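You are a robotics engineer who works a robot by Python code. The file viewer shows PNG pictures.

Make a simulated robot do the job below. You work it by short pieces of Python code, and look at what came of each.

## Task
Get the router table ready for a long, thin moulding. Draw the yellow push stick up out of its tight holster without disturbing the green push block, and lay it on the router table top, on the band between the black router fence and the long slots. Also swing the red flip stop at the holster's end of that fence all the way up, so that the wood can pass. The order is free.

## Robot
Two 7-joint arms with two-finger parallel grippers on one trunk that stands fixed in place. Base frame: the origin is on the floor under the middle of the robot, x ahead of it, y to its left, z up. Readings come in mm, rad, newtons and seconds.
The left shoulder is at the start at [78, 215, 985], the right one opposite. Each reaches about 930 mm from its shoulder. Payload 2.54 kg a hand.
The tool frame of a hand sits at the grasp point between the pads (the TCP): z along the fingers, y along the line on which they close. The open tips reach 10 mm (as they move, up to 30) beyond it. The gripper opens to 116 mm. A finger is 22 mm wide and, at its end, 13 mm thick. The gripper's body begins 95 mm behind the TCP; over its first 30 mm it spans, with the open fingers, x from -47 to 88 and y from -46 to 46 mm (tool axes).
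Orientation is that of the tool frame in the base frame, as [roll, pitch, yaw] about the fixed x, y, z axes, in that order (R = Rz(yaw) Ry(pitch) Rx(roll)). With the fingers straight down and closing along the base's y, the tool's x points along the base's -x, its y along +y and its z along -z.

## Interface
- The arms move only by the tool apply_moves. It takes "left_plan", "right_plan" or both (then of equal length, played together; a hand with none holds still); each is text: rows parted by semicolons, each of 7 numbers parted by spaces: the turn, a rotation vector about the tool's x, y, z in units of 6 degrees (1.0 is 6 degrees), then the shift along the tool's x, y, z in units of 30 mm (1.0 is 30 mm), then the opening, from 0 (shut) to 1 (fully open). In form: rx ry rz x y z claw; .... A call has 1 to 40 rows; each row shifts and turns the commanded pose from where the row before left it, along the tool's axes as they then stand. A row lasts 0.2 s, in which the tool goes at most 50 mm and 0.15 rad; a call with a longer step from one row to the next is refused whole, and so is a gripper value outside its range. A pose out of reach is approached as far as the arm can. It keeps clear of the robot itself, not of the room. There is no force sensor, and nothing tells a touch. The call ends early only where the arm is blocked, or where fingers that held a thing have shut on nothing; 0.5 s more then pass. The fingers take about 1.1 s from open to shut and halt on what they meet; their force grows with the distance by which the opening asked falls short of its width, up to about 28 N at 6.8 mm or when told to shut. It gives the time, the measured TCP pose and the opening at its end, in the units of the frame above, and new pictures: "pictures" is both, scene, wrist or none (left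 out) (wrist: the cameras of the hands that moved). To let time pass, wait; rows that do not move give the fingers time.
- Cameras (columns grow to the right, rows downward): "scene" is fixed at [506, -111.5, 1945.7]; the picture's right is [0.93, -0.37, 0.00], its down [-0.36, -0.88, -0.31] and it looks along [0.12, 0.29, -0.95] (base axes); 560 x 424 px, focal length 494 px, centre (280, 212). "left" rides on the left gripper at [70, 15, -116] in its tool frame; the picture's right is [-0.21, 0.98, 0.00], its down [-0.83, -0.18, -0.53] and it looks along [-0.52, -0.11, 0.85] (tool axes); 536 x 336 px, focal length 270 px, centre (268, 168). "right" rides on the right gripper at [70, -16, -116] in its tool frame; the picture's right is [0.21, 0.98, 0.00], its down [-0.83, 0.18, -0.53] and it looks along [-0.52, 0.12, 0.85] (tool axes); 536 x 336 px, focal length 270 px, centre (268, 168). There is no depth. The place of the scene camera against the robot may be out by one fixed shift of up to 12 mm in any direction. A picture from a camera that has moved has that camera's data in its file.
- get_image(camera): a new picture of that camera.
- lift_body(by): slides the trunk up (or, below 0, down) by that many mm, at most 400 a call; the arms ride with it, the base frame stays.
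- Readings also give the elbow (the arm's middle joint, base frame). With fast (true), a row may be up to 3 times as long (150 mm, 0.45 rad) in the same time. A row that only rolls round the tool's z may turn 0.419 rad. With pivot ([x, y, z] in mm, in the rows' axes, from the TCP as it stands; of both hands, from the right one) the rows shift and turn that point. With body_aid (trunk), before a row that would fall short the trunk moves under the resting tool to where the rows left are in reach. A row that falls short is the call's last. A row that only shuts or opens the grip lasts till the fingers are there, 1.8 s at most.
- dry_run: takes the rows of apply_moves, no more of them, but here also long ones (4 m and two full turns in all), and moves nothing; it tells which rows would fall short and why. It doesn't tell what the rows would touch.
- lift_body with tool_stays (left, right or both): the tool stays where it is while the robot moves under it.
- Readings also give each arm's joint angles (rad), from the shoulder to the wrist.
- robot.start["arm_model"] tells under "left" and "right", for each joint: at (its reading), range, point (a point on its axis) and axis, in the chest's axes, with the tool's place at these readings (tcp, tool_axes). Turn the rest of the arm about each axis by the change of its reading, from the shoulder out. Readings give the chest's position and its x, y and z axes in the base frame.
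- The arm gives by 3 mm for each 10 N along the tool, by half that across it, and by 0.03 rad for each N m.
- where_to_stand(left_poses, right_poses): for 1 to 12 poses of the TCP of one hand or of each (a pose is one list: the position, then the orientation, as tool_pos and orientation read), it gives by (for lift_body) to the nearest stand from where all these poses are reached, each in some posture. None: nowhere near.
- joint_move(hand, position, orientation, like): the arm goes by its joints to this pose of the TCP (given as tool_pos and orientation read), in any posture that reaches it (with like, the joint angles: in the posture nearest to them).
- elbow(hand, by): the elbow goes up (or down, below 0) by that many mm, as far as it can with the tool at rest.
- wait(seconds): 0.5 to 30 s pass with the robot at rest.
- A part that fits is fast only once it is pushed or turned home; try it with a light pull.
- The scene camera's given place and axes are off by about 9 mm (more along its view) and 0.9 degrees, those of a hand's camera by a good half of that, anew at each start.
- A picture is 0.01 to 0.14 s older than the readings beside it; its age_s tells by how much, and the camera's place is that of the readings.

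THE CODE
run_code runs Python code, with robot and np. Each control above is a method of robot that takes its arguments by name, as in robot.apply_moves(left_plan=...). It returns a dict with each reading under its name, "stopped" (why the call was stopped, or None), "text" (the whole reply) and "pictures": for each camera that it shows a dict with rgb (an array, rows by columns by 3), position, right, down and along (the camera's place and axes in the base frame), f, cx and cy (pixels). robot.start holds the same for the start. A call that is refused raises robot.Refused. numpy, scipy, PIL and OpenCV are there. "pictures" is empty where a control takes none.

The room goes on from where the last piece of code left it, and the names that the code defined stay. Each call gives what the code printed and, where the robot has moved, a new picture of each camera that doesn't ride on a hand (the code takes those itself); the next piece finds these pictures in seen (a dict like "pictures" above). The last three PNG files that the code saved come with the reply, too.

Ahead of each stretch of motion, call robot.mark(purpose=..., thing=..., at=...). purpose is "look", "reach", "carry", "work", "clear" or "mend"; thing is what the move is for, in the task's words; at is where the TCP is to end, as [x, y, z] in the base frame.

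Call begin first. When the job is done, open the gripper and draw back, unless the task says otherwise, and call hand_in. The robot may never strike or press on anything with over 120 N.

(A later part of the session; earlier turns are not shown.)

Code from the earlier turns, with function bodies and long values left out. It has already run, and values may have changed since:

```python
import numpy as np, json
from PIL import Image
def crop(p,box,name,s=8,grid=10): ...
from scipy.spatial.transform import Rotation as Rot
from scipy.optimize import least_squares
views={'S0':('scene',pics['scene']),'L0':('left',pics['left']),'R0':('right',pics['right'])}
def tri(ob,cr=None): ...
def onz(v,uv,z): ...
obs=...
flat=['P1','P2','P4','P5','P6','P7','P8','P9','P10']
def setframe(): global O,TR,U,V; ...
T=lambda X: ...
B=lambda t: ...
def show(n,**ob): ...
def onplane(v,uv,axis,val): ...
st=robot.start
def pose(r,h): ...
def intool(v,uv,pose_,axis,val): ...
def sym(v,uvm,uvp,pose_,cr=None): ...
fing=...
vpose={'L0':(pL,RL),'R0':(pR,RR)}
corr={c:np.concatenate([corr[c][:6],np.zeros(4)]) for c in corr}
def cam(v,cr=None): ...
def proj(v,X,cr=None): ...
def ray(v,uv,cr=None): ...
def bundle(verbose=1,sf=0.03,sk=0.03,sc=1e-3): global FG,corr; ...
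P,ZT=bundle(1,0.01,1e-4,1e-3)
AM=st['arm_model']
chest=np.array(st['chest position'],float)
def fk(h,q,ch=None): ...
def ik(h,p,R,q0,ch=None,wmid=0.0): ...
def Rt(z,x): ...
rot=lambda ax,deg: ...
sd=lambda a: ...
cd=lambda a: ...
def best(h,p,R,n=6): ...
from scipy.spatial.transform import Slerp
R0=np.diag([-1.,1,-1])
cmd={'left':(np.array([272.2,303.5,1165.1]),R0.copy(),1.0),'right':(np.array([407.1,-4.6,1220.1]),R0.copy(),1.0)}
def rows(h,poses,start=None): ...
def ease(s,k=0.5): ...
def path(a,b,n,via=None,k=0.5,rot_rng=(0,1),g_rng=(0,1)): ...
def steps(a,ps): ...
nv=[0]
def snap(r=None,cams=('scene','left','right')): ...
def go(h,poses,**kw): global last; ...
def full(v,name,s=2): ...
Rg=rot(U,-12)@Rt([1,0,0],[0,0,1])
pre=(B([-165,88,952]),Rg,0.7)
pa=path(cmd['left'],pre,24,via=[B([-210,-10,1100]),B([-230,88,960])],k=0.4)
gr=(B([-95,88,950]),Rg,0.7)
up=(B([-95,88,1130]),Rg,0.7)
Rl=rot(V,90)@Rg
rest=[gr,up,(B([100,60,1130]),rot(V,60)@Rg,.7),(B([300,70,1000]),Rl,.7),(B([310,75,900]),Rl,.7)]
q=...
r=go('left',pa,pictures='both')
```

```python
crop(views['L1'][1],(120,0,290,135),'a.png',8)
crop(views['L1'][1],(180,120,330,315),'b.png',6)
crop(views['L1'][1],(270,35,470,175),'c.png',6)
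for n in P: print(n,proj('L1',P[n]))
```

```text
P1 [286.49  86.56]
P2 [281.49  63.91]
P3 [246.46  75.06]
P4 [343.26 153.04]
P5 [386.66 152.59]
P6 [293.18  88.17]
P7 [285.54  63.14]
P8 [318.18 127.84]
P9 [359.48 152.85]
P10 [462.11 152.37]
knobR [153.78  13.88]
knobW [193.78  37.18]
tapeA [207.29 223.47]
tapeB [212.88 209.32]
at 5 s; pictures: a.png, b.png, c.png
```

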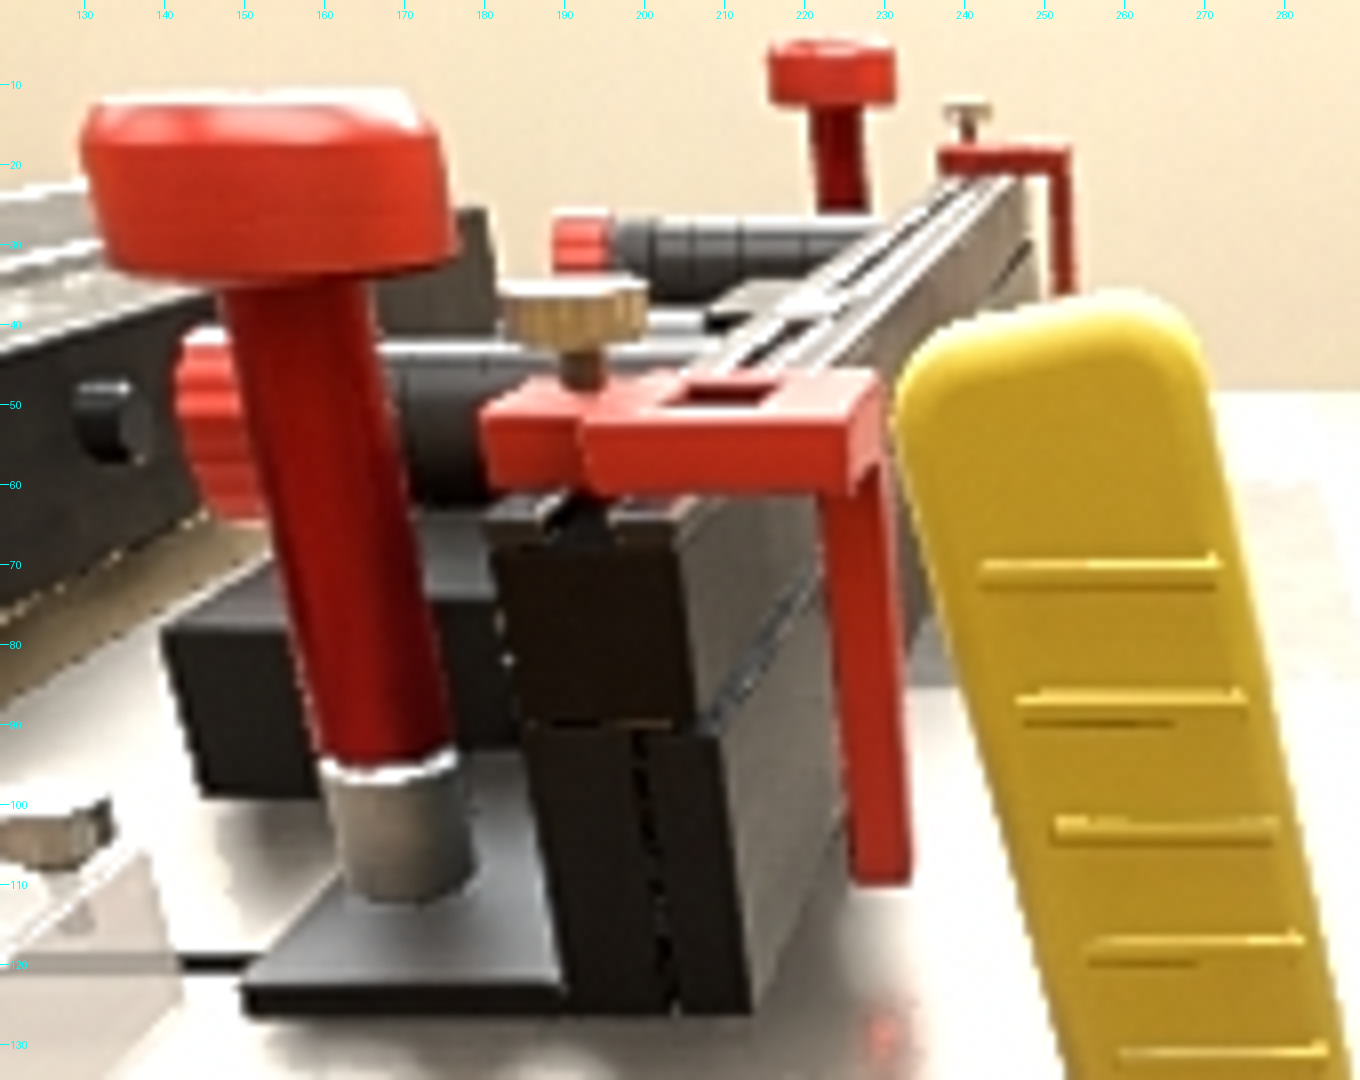

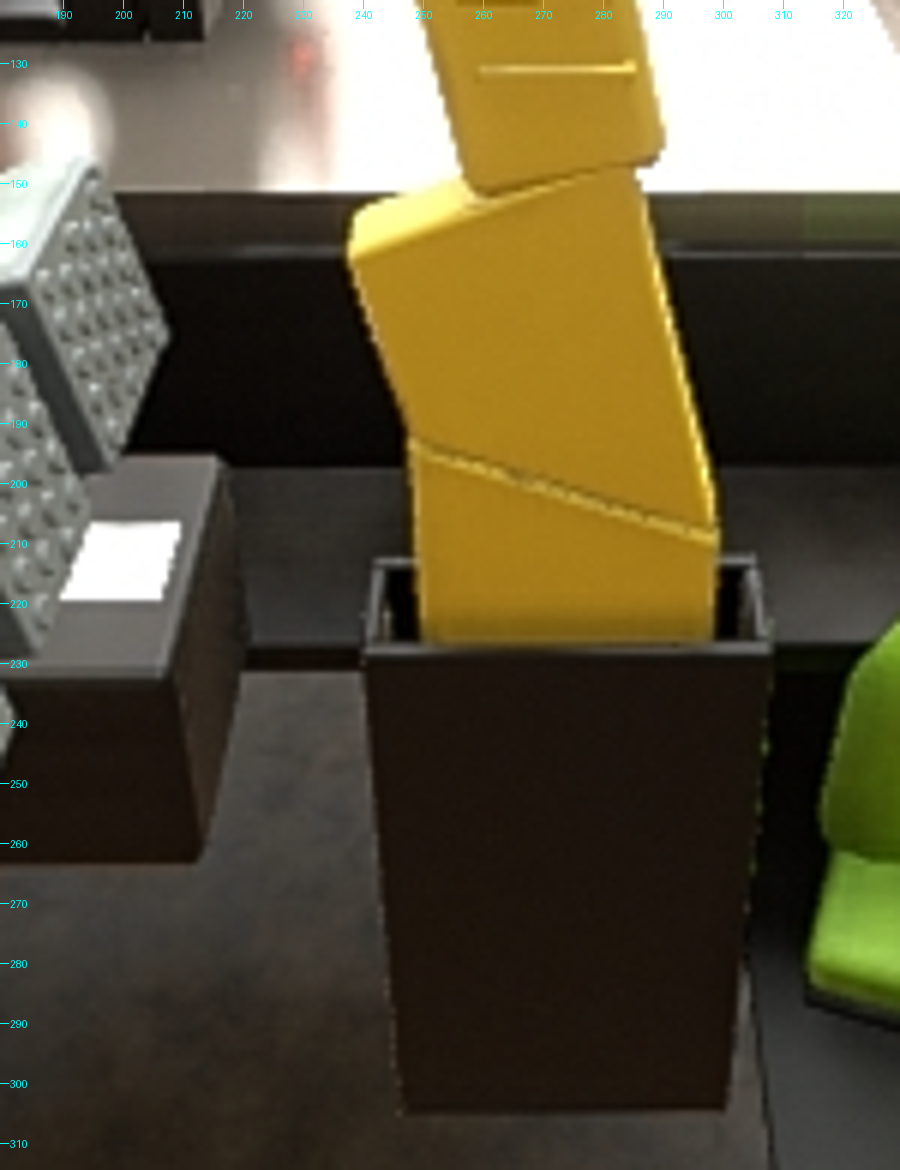

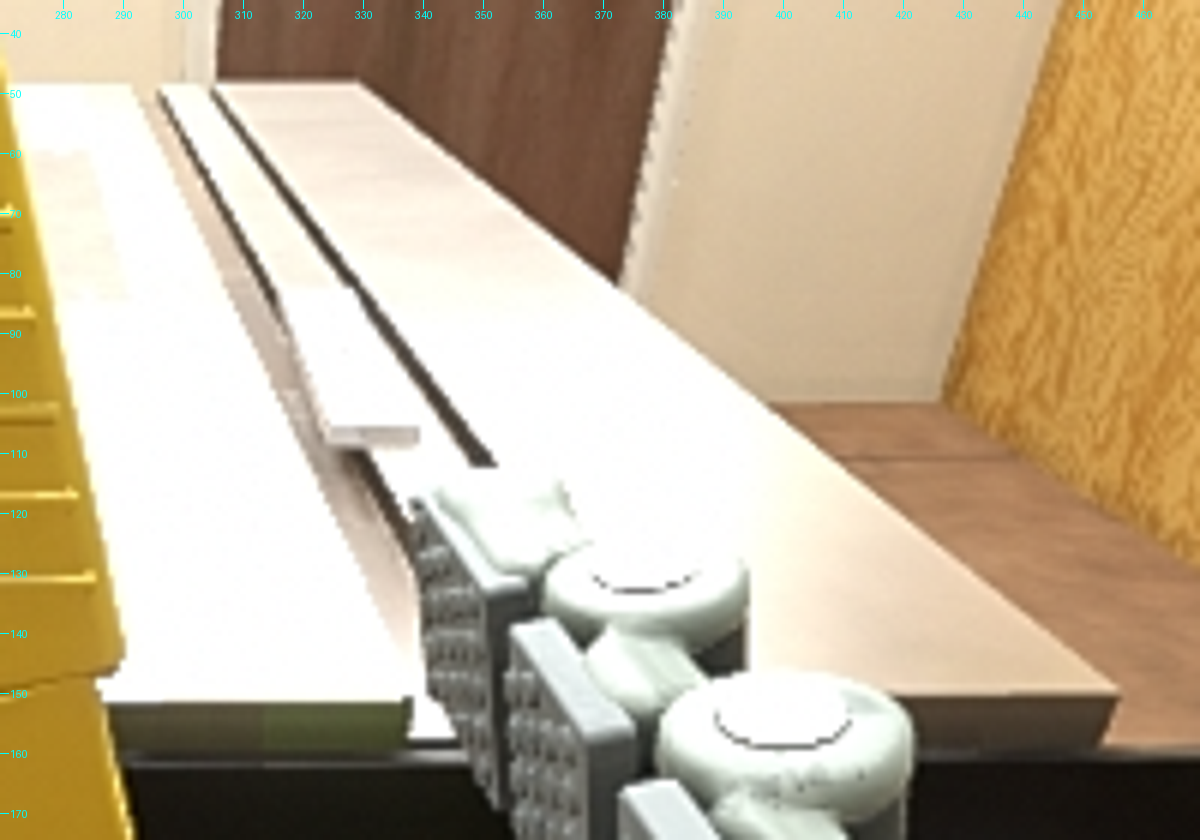

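```python
for n,uv in dict(P4=(338.3,150.8),P10=(455.8,149.8),knobR=(152.5,11.5),knobW=(191.3,35),tapeA=(206.5,219.5),tapeB=(209.5,206.5),P7=(284,59.8),P6=(291,85)).items(): obs[n]['L1']=uv
obs['fbase']=dict(L1=(213.5,126.3),L0=(325.5,216.5))
obs['hfo']=dict(L1=(308.3,228.5),L0=(325.3,115.5),R0=(481.5,84),S0=(153.3,190))
obs['hbo']=dict(L1=(240,229),L0=(354,134))
vcorr={}
def cam(v,cr=None):
    cr=cr or corr; c,p=views[v]; k=cr[c].copy(); k[:6]+=cr.get(v,0)
    if '_R' not in p:
        R=np.array([p['right'],p['down'],p['along']]).T; U_,_,Vt=np.linalg.svd(R); p['_R']=U_@Vt
    R=p['_R']
    return np.array(p['position'])+R@k[:3], R@Rot.from_rotvec(k[3:6]).as_matrix(), p['f']*(1+k[6]),p['cx']-0.5+k[8],p['cy']-0.5+k[9],k[7]
def bundle(verbose=1,sf=0.01,sk=1e-4,sc=1e-3):
    global corr,FG
    names=list(obs); X0=np.array([tri(obs[n]) for n in names])
    cs=['scene','left','right']; e=[sf,sk,sc,sc]; sig={'scene':np.array([6,6,14,.009,.009,.009]+e),'left':np.array([3,3,9,.006,.006,.006]+e),'right':np.array([3,3,9,.006,.006,.006]+e)}
    av=sorted({v for n in obs for v in obs[n]}); hv=[v for v in av if v[0]!='S']; m=39+6*len(hv)
    idx={v:[i for i,n in enumerate(names) if v in obs[n]] for v in av}; uvs={v:np.array([obs[names[i]][v] for i in idx[v]]) for v in av}
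    fl=[i for i,n in enumerate(names) if n in flat]
    def getc(x):
        cr={c:x[10*i:10*i+10] for i,c in enumerate(cs)}; cr.update({v:x[39+6*i:45+6*i] for i,v in enumerate(hv)}); return cr
    def res(x):
        cr=getc(x); X=x[m:].reshape(-1,3); r=[cr[c]/sig[c] for c in cs]+[cr[v]/np.array([.6]*3+[.002]*3) for v in hv]
        w,y=x[31:33]; zs=x[33:39]
        r.append([(w-11)/1,(y-58.3)/0.6,(zs[0]-10)/2])
        for v in fing:
            p,R=vpose[v]
            Q=np.array([[sx*w,sy*y,zs[k]] for sx,sy,k,uv in fing[v]]); uv=np.array([a[3] for a in fing[v]])
            r.append(((proj(v,p+Q@R.T,{c:cr[c] for c in cs})-uv)/2).ravel())
        for v in av: r.append(((proj(v,X[idx[v]],cr)-uvs[v])/0.4).ravel())
        r.append((X[fl,2]-x[30])/0.5)
        return np.concatenate(r)
    x0=np.concatenate([np.zeros(10) for c in cs]+[[X0[0,2]],[11,58,10,-12,-20,-40,-47,-67],np.zeros(6*len(hv)),X0.ravel()])
    s=least_squares(res,x0,x_scale='jac',loss='soft_l1',f_scale=2); x=s.x
    corr=getc(x); P=dict(zip(names,x[m:].reshape(-1,3))); FG=x[31:39]
    if verbose:
        print('cost',s.cost,'table z',x[30],'+-',np.sqrt(np.linalg.pinv(s.jac.T@s.jac)[30,30]),'finger',FG,'P4',P['P4'])
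        for c in cs: print(' ',c,corr[c][:3],np.degrees(corr[c][3:6]),corr[c][6:8]*100,corr[c][8:])
    if verbose>1:
        for v in hv: print(v,corr[v][:3],np.degrees(corr[v][3:]))
        for n in names: print(n,P[n],{v:np.round(proj(v,P[n])-uv,1).tolist() for v,uv in obs[n].items()})
    return P,x[30]
for a in [(1e-4,1e-4,1e-3),(.03,.05,3)]: P,ZT=bundle(1,*a)
P,ZT=bundle(2); setframe(); print(U,O)
for v in ['L0','L1']: print((views[v][1]['position']-vpose[v][0])@vpose[v][1])
show('neck front outer',S0=(151,169.5),L0=(345.5,147.5),R0=(518,113.5),L1=(289.5,146))
show('neck front inner',S0=(155.5,170.5),L0=(339.8,152),R0=(509,118))
show('mid front outer',L0=(330.3,125),R0=(486,93.5),L1=(298.5,209))
show('mid front inner',L0=(325.5,130.5),R0=(479,97.5))
show('shoulder outer',S0=(161,155),L0=(364,156),L1=(238,162.5))
show('shoulder inner',S0=(165.5,157),R0=(507,134.3),L1=(239,155))
show('holster back inner',R0=(474.5,120),L1=(242,212.3))
show('holster front inner',L0=(318,124),R0=(467.5,90.5),L1=(305.3,212))
print(T(P['hfo']),T(P['hbo']),T(P['fbase']))
for uv in [(246.5,304.5),(300.3,304)]: print('holster bottom',onplane('L1',uv,0,T(P['hfo'])[0]))
show('stop A top',S0=(224.5,158.8),L0=(321,251),L1=(225.3,52.3))
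show('stop B top',S0=(243,165.8),L0=(307,265),L1=(229.3,45.6))
show('stop A back top',S0=(232.5,143),L0=(341.5,260),L1=(192.3,52.5))
show('leg bottom',L0=(305,226.5),L1=(233.3,110))
```

```text
cost 38.81900513062679 table z 867.0499610972847 +- 1.129214682637148 finger [ 10.33  58.8    8.9  -13.85 -20.95 -37.93 -44.97 -61.93] P4 [423.37 285.29 866.85]
  scene [ 4.66  0.21 -5.54] [-0.15  0.6  -0.47] [-0. -0.] [-0.  0.]
  left [-0.94  1.41 -2.5 ] [ 0.66 -0.09  0.04] [-0. -0.] [-0. -0.]
  right [-1.99  3.51 15.47] [ 0.27 -0.58 -0.51] [0. 0.] [0. 0.]
cost 34.359908715358316 table z 867.1235894243324 +- 1.2907493550715885 finger [ 10.29  58.69   8.38 -14.45 -21.55 -38.5  -45.52 -62.39] P4 [422.51 286.19 866.9 ]
  scene [ 2.29 -0.49  0.35] [-0.19  0.47 -0.46] [-0.56 -0.06] [-1.76  0.18]
  left [-1.    1.84 -2.18] [ 0.78 -0.14  0.04] [-0.24 -0.7 ] [-0.48 -0.29]
  right [-2.35  4.08 14.93] [ 0.02 -0.21 -0.52] [-0.23  1.06] [1.42 2.01]
cost 37.802390931927505 table z 867.4006496419854 +- 1.1852378360400515 finger [ 10.32  58.8    8.73 -14.05 -21.14 -38.11 -45.14 -62.08] P4 [422.75 285.85 867.14]
  scene [ 5.03  0.05 -2.91] [-0.14  0.56 -0.47] [-0.32  0.  ] [-0.  0.]
  left [-0.99  1.56 -2.15] [ 0.68 -0.06  0.03] [-0.45 -0.  ] [-0. -0.]
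  right [-2.12  3.62 15.34] [ 0.29 -0.53 -0.52] [-0.04  0.  ] [0. 0.]
L0 [-0.07  0.19  0.49] [ 0.   -0.07  0.02]
L1 [ 0.19 -0.05 -1.04] [-0.01  0.07  0.01]
R0 [-0.18  0.01  0.23] [-0.03 -0.04  0.01]
P1 [677.87 100.67 867.35] {'S0': [0.1, -0.0], 'L0': [-0.2, 0.0], 'R0': [0.2, -0.0]}
P2 [869.78 -91.46 867.55] {'S0': [0.2, -0.0], 'L0': [0.2, 0.0], 'R0': [-0.0, -0.4]}
P3 [842.88  74.4  864.  ] {'S0': [0.1, 0.3], 'L0': [-0.0, -0.1], 'R0': [0.3, 0.3]}
P4 [422.75 285.85 867.14] {'S0': [0.2, -0.5], 'L0': [0.2, 0.3], 'R0': [-0.1, -0.2], 'L1': [0.4, -0.1]}
P5 [385.96 248.08 867.35] {'S0': [-0.4, 0.2], 'L0': [0.1, 0.1], 'R0': [-0.1, 0.1]}
P6 [658.16 101.19 867.69] {'S0': [0.1, -0.1], 'L0': [-0.0, -0.1], 'R0': [-0.1, 0.1], 'L1': [0.1, 0.4]}
P7 [ 870.23 -110.74  867.36] {'S0': [-0.1, -0.2], 'L0': [-0.1, 0.1], 'R0': [-0.2, -0.1], 'L1': [-0.1, 0.0]}
P8 [489.64 243.11 867.39] {'S0': [-0.1, 0.0], 'L0': [0.1, 0.1], 'R0': [-0.1, -0.0]}
P9 [408.83 271.5  867.37] {'S0': [0.1, -0.0], 'L0': [0.1, 0.2], 'R0': [0.0, -0.3]}
P10 [322.1  184.67 867.41] {'L0': [0.1, 0.1], 'R0': [-0.1, 0.3], 'L1': [0.3, 0.1]}
knobR [ 676.58  368.82 1011.61] {'S0': [-0.1, 0.5], 'L0': [-0.2, -0.1], 'L1': [-0.4, -0.1]}
knobW [620.72 348.46 985.66] {'S0': [0.0, -0.1], 'L0': [-0.0, 0.0], 'L1': [0.1, 0.0]}
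tapeA [457.45 456.75 845.  ] {'S0': [0.2, 0.1], 'L0': [-0.7, -0.2], 'R0': [0.3, -0.5], 'L1': [-0.4, -0.1]}
tapeB [470.34 443.62 845.36] {'S0': [0.1, -0.4], 'L0': [-0.0, -0.2], 'R0': [-0.0, 0.4], 'L1': [0.2, 0.1]}
fbase [589.38 351.77 869.66] {'L1': [-0.1, -0.1], 'L0': [-0.1, -0.1]}
hfo [391.85 380.9  825.69] {'L1': [-0.1, -0.1], 'L0': [0.2, -0.3], 'R0': [-0.1, 0.2], 'S0': [-0.3, 0.4]}
hbo [441.51 429.3  824.05] {'L1': [0.1, 0.1], 'L0': [0.2, 0.3]}
[ 0.71 -0.71  0.  ] [422.75 285.85   0.  ]
[  70.99   16.14 -116.24]
[  68.81   12.52 -115.22]
neck front outer [-82.93  67.44 916.49] [411.8  392.18 916.49] {'S0': [-0.3, -0.5], 'L0': [-0.5, -0.4], 'R0': [-0.1, 0.3], 'L1': [-0.1, -0.1]}
neck front inner [-71.36  68.37 914.66] [420.64 384.66 914.66] {'S0': [0.1, 0.4], 'L0': [0.4, 0.4], 'R0': [-0.0, -0.4]}
mid front outer [-83.01  55.57 845.83] [403.35 383.84 845.83] {'L0': [-0.4, 0.1], 'R0': [0.3, 0.5], 'L1': [0.1, 0.2]}
mid front inner [-70.94  55.36 846.01] [411.74 375.17 846.01] {'L0': [-0.0, -0.0], 'R0': [0.0, 0.0]}
shoulder outer [-83.48 112.58 900.63] [443.34 424.49 900.63] {'S0': [0.2, 0.1], 'L0': [0.0, -0.4], 'L1': [-0.1, -0.1]}
shoulder inner [-71.98 112.26 901.39] [451.24 416.13 901.39] {'S0': [0.0, -0.1], 'R0': [0.2, 0.8], 'L1': [0.4, 0.3]}
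holster back inner [-64.97 114.07 825.82] [457.47 412.45 825.82] {'R0': [0.2, 1.0], 'L1': [0.5, 0.3]}
holster front inner [-66.12  45.12 826.32] [407.9  364.52 826.32] {'L0': [-0.6, 1.4], 'R0': [0.6, 0.4], 'L1': [0.4, 0.8]}
[-89.06  45.35 825.69] [-88.18 114.69 824.05] [ 71.2  164.44 869.66]
holster bottom [-89.06 114.14 693.1 ]
holster bottom [-89.06  45.54 693.95]
stop A top [ 75.35 138.27 967.89] [573.81 330.33 967.89] {'S0': [0.9, 0.2], 'L0': [1.3, -0.1], 'L1': [0.8, -0.1]}
stop B top [117.38 138.47 969.7 ] [603.66 300.75 969.7 ] {'S0': [0.1, -0.0], 'L0': [0.6, 0.5], 'L1': [0.5, 0.3]}
stop A back top [ 74.05 180.19 968.2 ] [602.53 360.89 968.2 ] {'S0': [0.5, -0.4], 'L0': [0.2, -0.5], 'L1': [0.3, -0.2]}
leg bottom [108.3  139.03 880.51] [597.65 307.57 880.51] {'L0': [0.0, 0.0], 'L1': [0.0, 0.0]}
at 5 s; pictures: none, as the robot has not moved
```

```python
def yel(v):
    a=views[v][1]['rgb'].astype(float); return (a[...,0]-a[...,2]>70)&(a[...,1]>0.62*a[...,0])&(a[...,1]<1.02*a[...,0])&(a[...,2]<0.5*a[...,0])
from scipy import ndimage as ni
m=yel('L1'); lab,_=ni.label(m); m=lab==lab[100,265]
Lf=[];Rg_=[]
for y in range(56,142,4):
    xs=np.where(m[y])[0]; a=onplane('L1',(xs.min()-.5,y),0,-81); b=onplane('L1',(xs.max()+.5,y),0,-79); Lf.append(a);Rg_.append(b)
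Lf=np.array(Lf);Rg_=np.array(Rg_)
for E in (Lf,Rg_):
    k=np.polyfit(E[:,2],E[:,1],1); print(np.degrees(np.arctan(k[0])),np.polyval(k,945),E[:,2].min(),E[:,2].max())
print(onplane('L1',(250,39),0,-77))
for uv in [(248,195),(249.7,225),(299,210),(298.3,225)]: print(onplane('L1',uv,0,-83))
camoff={'left':(views['L0'][1]['position']-np.array([271.6,304.3,1165.2]))@R0,'right':(views['R0'][1]['position']-np.array([406.3,-4.4,1220.4]))@R0}
camR={'left':R0.T@views['L0'][1]['_R'],'right':R0.T@views['R0'][1]['_R']}
def campose(v):
    c,p=views[v]; cam(v); R=p['_R']@camR[c].T; return p['position']-R@camoff[c],R
p,R=campose('L1'); print(T(p),T(cmd['left'][0]),T(vpose['L1'][0]),np.degrees(Rot.from_matrix(R@cmd['left'][1].T).as_rotvec()))
print(cmd['left'][1].T@TR)
for a,b in [((196,146.5),(339,117.5)),((207.5,175),(340.5,149)),((197,197),(352,169))]:
    print(sym('L1',a,b,(p,R)), intool('L1',a,(p,R),1,-41.8), intool('L1',b,(p,R),1,41.8))
crop(views['S1'][1],(30,90,190,200),'a.png',7)
```

```text
12.78498815982883 102.21822212181918 921.3207846734695 988.6442021315194
12.687921217511109 73.05115602862338 920.214758783206 988.1785930608518
[-77.    98.37 999.31]
[-83.   105.26 863.84]
[-83.   105.18 824.75]
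[-83.    55.15 844.83]
[-83.    54.73 824.54]
[-169.88   84.86  949.96] [-170.34   84.49  952.  ] [-170.49   82.86  951.6 ] [-0.03  0.19  0.04]
[[ 0.    0.21  0.98]
 [-0.   -0.98  0.21]
 [ 1.   -0.    0.  ]]
(array([11.01, 40.38, 17.14]), array([ 0.  ,  0.02, -0.  , -0.02])) [  9.48 -41.8   20.68] [ 7.75 41.8  24.58]
(array([-6.94, 39.23, 14.4 ]), array([-0.07, -0.39,  0.07,  0.37])) [-10.86 -41.8   20.69] [-14.77  41.8   28.37]
(array([-4.84, 39.3 , -9.72]), array([-0.  , -0.01,  0.  ,  0.01])) [ -8.36 -41.8   -4.62] [-12.42  41.8    1.29]
at 5 s; pictures: a.png
```

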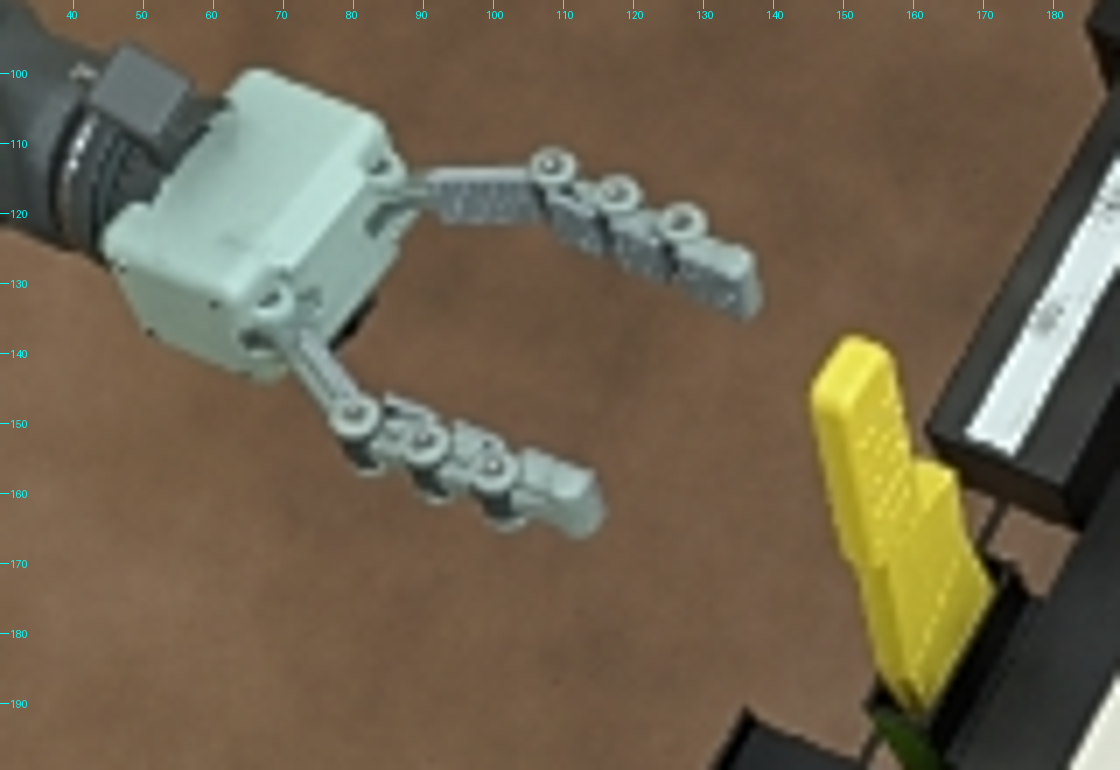

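```python
Rg=rot(U,-12.7)@Rt([1,0,0],[0,0,1])
gr=(B([-98,86.3,942]),Rg,0.38)
robot.mark(purpose='reach',thing='yellow push stick',at=gr[0].tolist())
r=go('left',path(cmd['left'],gr,7,k=0.8),pictures='both')
p,R=campose('L2'); print(T(p),np.degrees(Rot.from_matrix(R@cmd['left'][1].T).as_rotvec())@TR)
full('L2','a.png'); crop(views['S2'][1],(60,100,200,210),'b.png',8); crop(views['L2'][1],(200,90,350,220),'c.png',7)
```

```text
stopped None t 7.1 tcp [-97.94  87.25 942.7 ] err [0.06 0.95 0.7 ] rot err deg [ 0.16 -0.07 -0.17] open 43.7
q [0.805, 2.14, -1.309, 1.995, 0.567, 1.03, -1.97] elbow [-40.9, 519.2, 1106.7] chest [47.8, 0.8, 985.3]
views 2
[-99.31  86.48 942.11] [ 0.14 -0.06 -0.21]
at 7 s; pictures: scene, a.png, b.png, c.png
```

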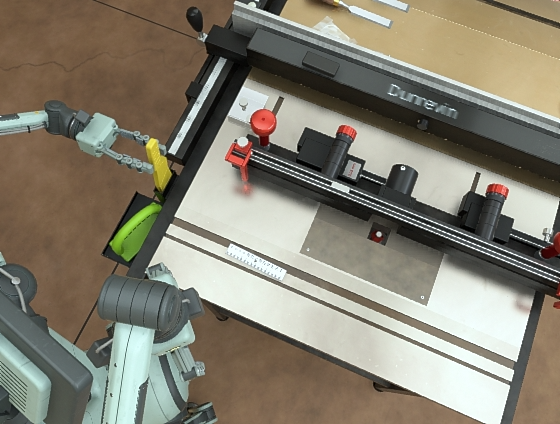

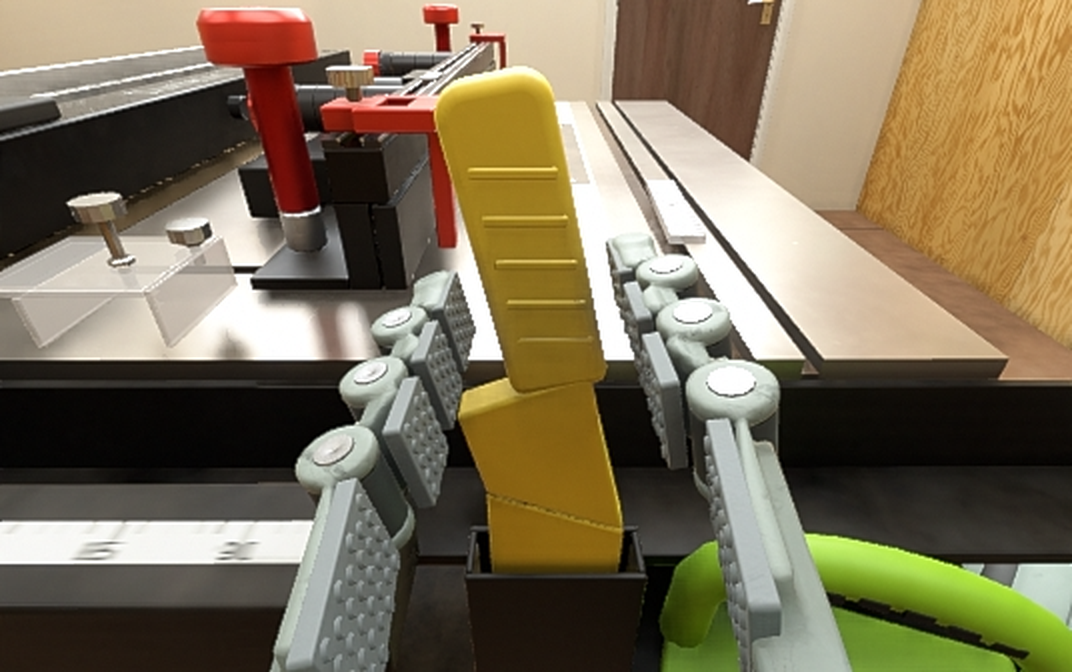

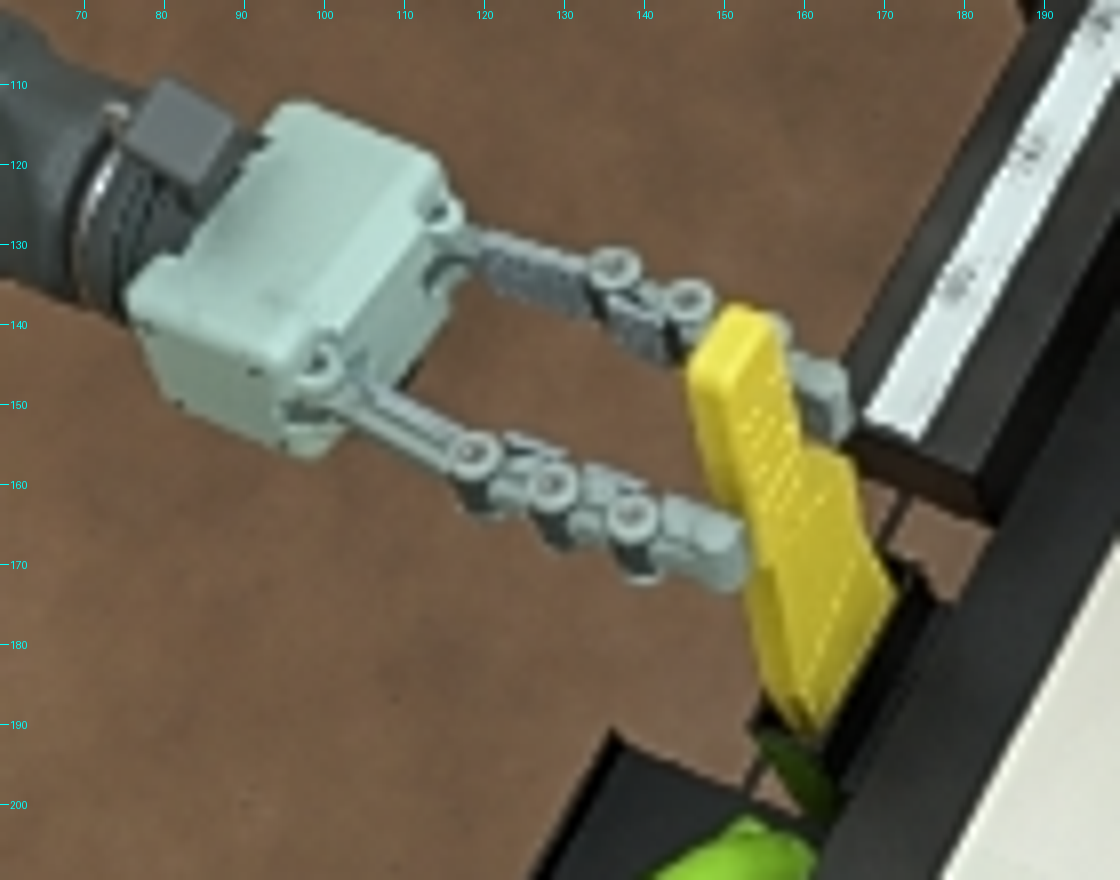

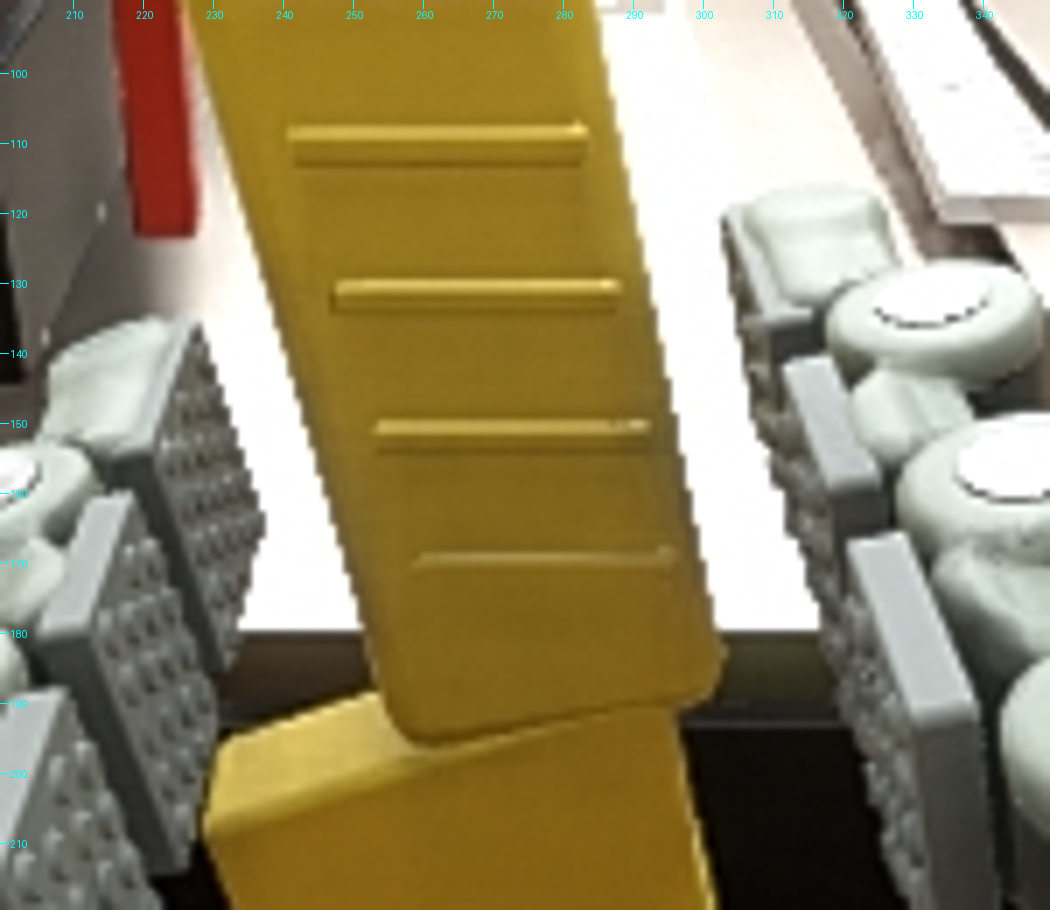

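```python
for a in [(227.5,135.5),(237.3,163),(232.5,185),(221,154)]:
    t=intool('L2',a,(p,R),1,-22.6); print(t,T(p+R@t),proj('S2',p+R@t), intool('L2',a,(p,R),0,10.3*np.sign(t[0])))
print(sym('L2',(227.5,135.5),(302.8,120.5),(p,R)))
show('shoulder outer',L0=(364,156),L1=(238,162.5),L2=(228.5,208.5))
show('shoulder inner',R0=(507,134.3),L1=(239,155),L2=(230.5,196))
show('rib5 R',L1=(285.3,130.7),L2=(295.5,168.8))
show('rib5 L',L1=(259,131),L2=(258.5,169.5))
show('neck',L0=(345.5,147.5),R0=(518,113.5),L1=(289.5,146),L2=(302,188))
up=(gr[0]+[0,0,175],Rg,0); Rl=rot(V,90)@Rg
ov=(B([310,75,990]),Rl,0)
pc=path(up,ov,18,via=[B([-95,80,1200]),B([200,60,1150]),B([310,75,1060])],k=0.5,rot_rng=(0,0.85))
print(steps(up,pc))
print(robot.dry_run(left_plan=rows('left',path(gr,up,6)+pc+path(ov,(B([310,75,896]),Rl,0),4)))['text'])
tips=np.array([B([u,v,694]) for u in (-83,-71) for v in (55,105)]); tl=(tips-gr[0])@Rg
for ps in pc: print(T(ps[0]),T(ps[0]+tl@ps[1].T)[[2,3]].ravel())
```

```text
[ 11.32 -22.6   22.66] [-76.57 110.92 948.27] [159.02 147.91] [ 10.3  -23.24  25.11]
[ -8.6  -22.6   24.53] [-74.69 106.58 928.82] [160.77 153.53] [-10.3  -23.39  27.61]
[ -7.84 -22.6    0.01] [-99.21 106.83 929.54] [151.09 149.34] [-10.3  -23.76   3.75]
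[ 12.12 -22.6   -0.83] [-100.06  111.17  949.02] [149.6  143.82] [ 10.3  -23.75   2.86]
(array([14.43, 20.59, 14.88]), array([ 0.04,  0.21, -0.04, -0.21]))
shoulder outer [-83.32 112.95 900.02] [443.71 424.63 900.02] {'L0': [0.0, -0.4], 'L1': [-0.4, 0.4], 'L2': [0.2, -0.4]}
shoulder inner [-72.11 112.73 901.3 ] [451.48 416.56 901.3 ] {'R0': [0.3, 1.0], 'L1': [-0.1, 0.5], 'L2': [0.4, -0.1]}
rib5 R [-87.8   71.92 932.78] [411.53 398.79 932.78] {'L1': [-0.2, 0.1], 'L2': [0.2, -0.1]}
rib5 L [-90.1   92.99 933.7 ] [424.8  415.32 933.7 ] {'L1': [-0.0, 0.0], 'L2': [0.0, -0.0]}
neck [-83.41  67.06 916.42] [411.19 392.25 916.42] {'L0': [-0.5, -0.8], 'R0': [0.2, -0.0], 'L1': [0.4, 0.3], 'L2': [-0.6, -0.4]}
(np.float64(45.071437215202074), 0.1280161615478776)
every row is in reach
[ -95.86   85.41 1126.89] [-83.67  54.11 877.72 -83.67 104.11 877.72]
[ -88.58   84.11 1137.06] [-95.05  52.81 887.68 -95.05 102.81 887.68]
[ -74.38   82.39 1146.04] [-102.76   51.09  898.2  -102.76  101.09  898.2 ]
[ -52.32   80.35 1152.56] [-105.17   49.05  908.75 -105.17   99.05  908.75]
[ -22.49   78.13 1155.65] [-101.56   46.83  919.04 -101.56   96.83  919.04]
[  13.99   75.92 1154.73] [-92.07  44.62 928.94 -92.07  94.62 928.94]
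[  55.21   73.94 1149.64] [-77.61  42.64 938.47 -77.61  92.64 938.47]
[  98.74   72.36 1140.54] [-59.58  41.06 947.75 -59.58  91.06 947.75]
[ 142.     71.33 1127.94] [-39.64  40.03 956.94 -39.64  90.03 956.94]
[ 182.58   70.89 1112.55] [-19.4   39.59 966.14 -19.4   89.59 966.14]
[ 218.52   71.   1095.26] [ -0.27  39.7  975.42  -0.27  89.7  975.42]
[ 248.51   71.54 1077.  ] [ 16.73  40.24 984.75  16.73  90.24 984.75]
[ 271.94   72.35 1058.68] [ 31.    41.05 994.02  31.    91.05 994.02]
[ 288.89   73.24 1041.12] [  42.35   41.94 1003.06   42.35   91.94 1003.06]
[ 300.03   74.02 1025.02] [ 52.03  42.72 998.02  52.03  92.72 998.02]
[ 306.41   74.6  1010.9 ] [ 58.41  43.3  983.9   58.41  93.3  983.9 ]
[309.3   74.91 999.14] [ 61.3   43.61 972.14  61.3   93.61 972.14]
[310.  75. 990.] [ 62.   43.7 963.   62.   93.7 963. ]
at 7 s; pictures: scene
```

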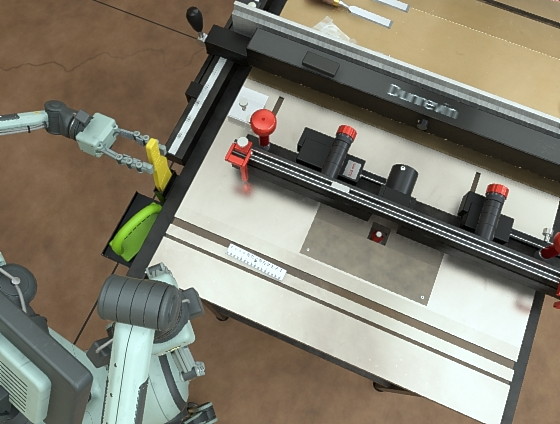

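```python
g0=(gr[0]+2.5*U,Rg,0.33); g1=(g0[0],Rg,0.0)
r=go('left',[g0,g1],pictures='both')
robot.mark(purpose='work',thing='yellow push stick',at=(g1[0]+[0,0,175]).tolist())
if 20<r['left_opening']<33:
    r=go('left',path(g1,(g1[0]+[0,0,35],Rg,0),6,k=0.5),pictures='both')
full('L3','a.png'); full('L4','b.png'); crop(views['R4'][1],(400,0,536,170),'c.png',5)
```

```text
stopped None t 8.1 tcp [-96.17  84.91 943.1 ] err [-0.67 -1.39  1.1 ] rot err deg [ 0.22 -0.06 -0.4 ] open 30.0
q [0.805, 2.135, -1.304, 1.998, 0.567, 1.023, -1.97] elbow [-44.7, 521.7, 1108.2] chest [47.8, 0.8, 985.3]
views 3
stopped None t 9.6 tcp [-95.82  85.98 977.8 ] err [-0.32 -0.32  0.8 ] rot err deg [ 0.11  0.   -0.24] open 30.0
q [0.785, 2.189, -1.216, 2.005, 0.579, 1.026, -1.892] elbow [-50.7, 512.4, 1122.4] chest [47.8, 0.8, 985.2]
views 4
at 10 s; pictures: scene, a.png, b.png, c.png
```

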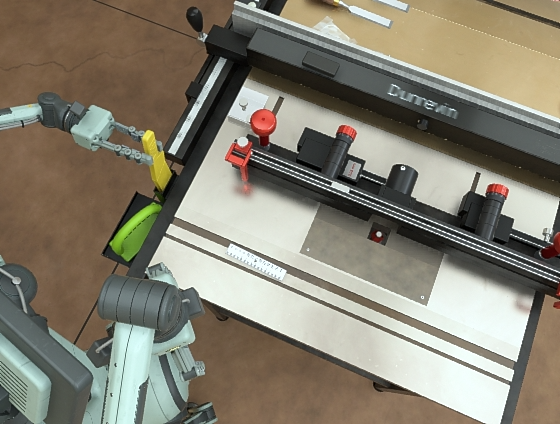

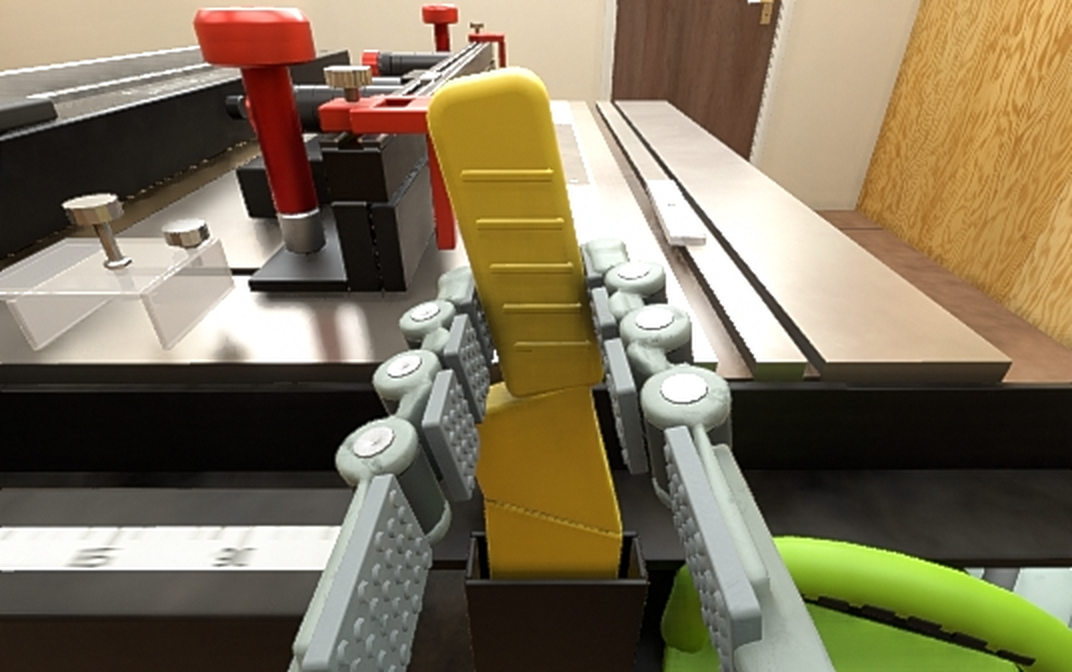

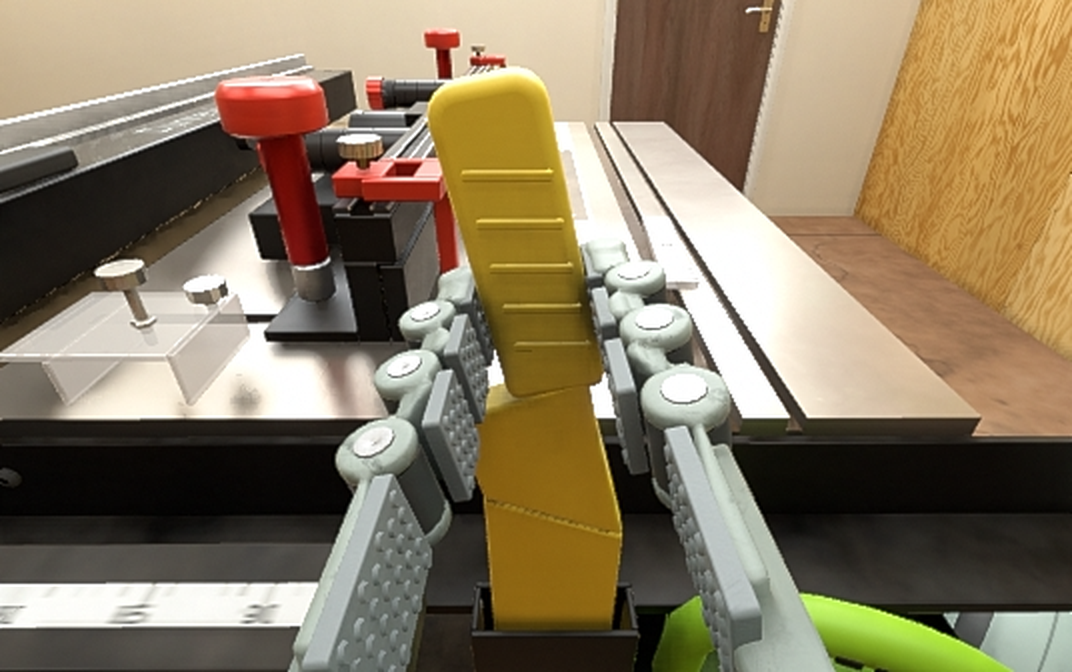

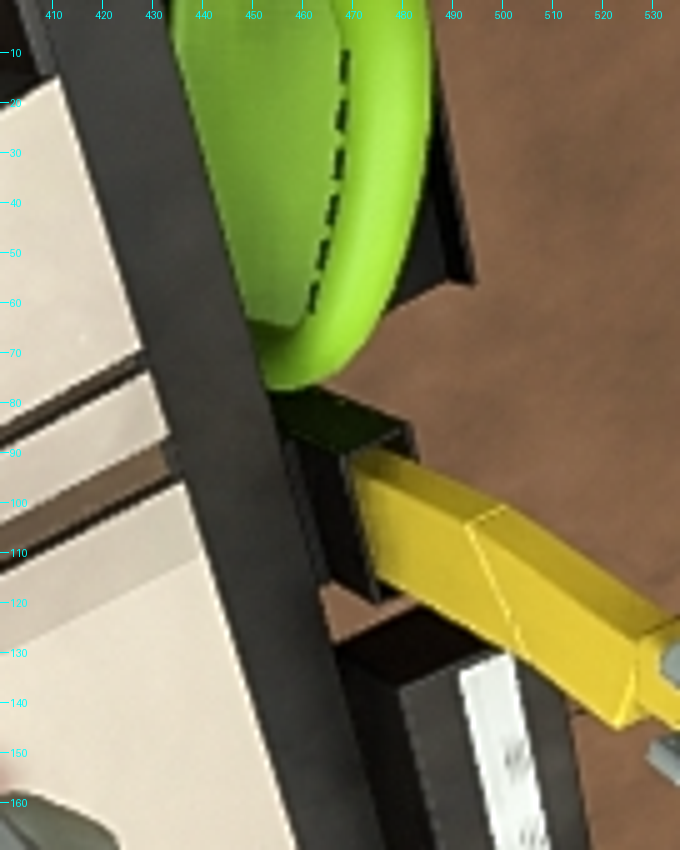

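```python
up=(g1[0]+[0,0,175],Rg,0)
r=go('left',path(cmd['left'],up,10,k=0.5),pictures='both')
full('L5','a.png'); crop(views['S5'][1],(60,40,260,240),'b.png',5); crop(views['R5'][1],(400,0,536,200),'c.png',5)
```

```text
stopped None t 12.0 tcp [ -95.11   86.54 1118.3 ] err [0.39 0.24 1.3 ] rot err deg [ 0.22  0.03 -0.35] open 30.0
q [0.733, 2.349, -0.892, 1.932, 0.621, 1.065, -1.555] elbow [-69.1, 474.1, 1168.7] chest [47.8, 0.8, 985.9]
views 5
at 12 s; pictures: scene, a.png, b.png, c.png
```

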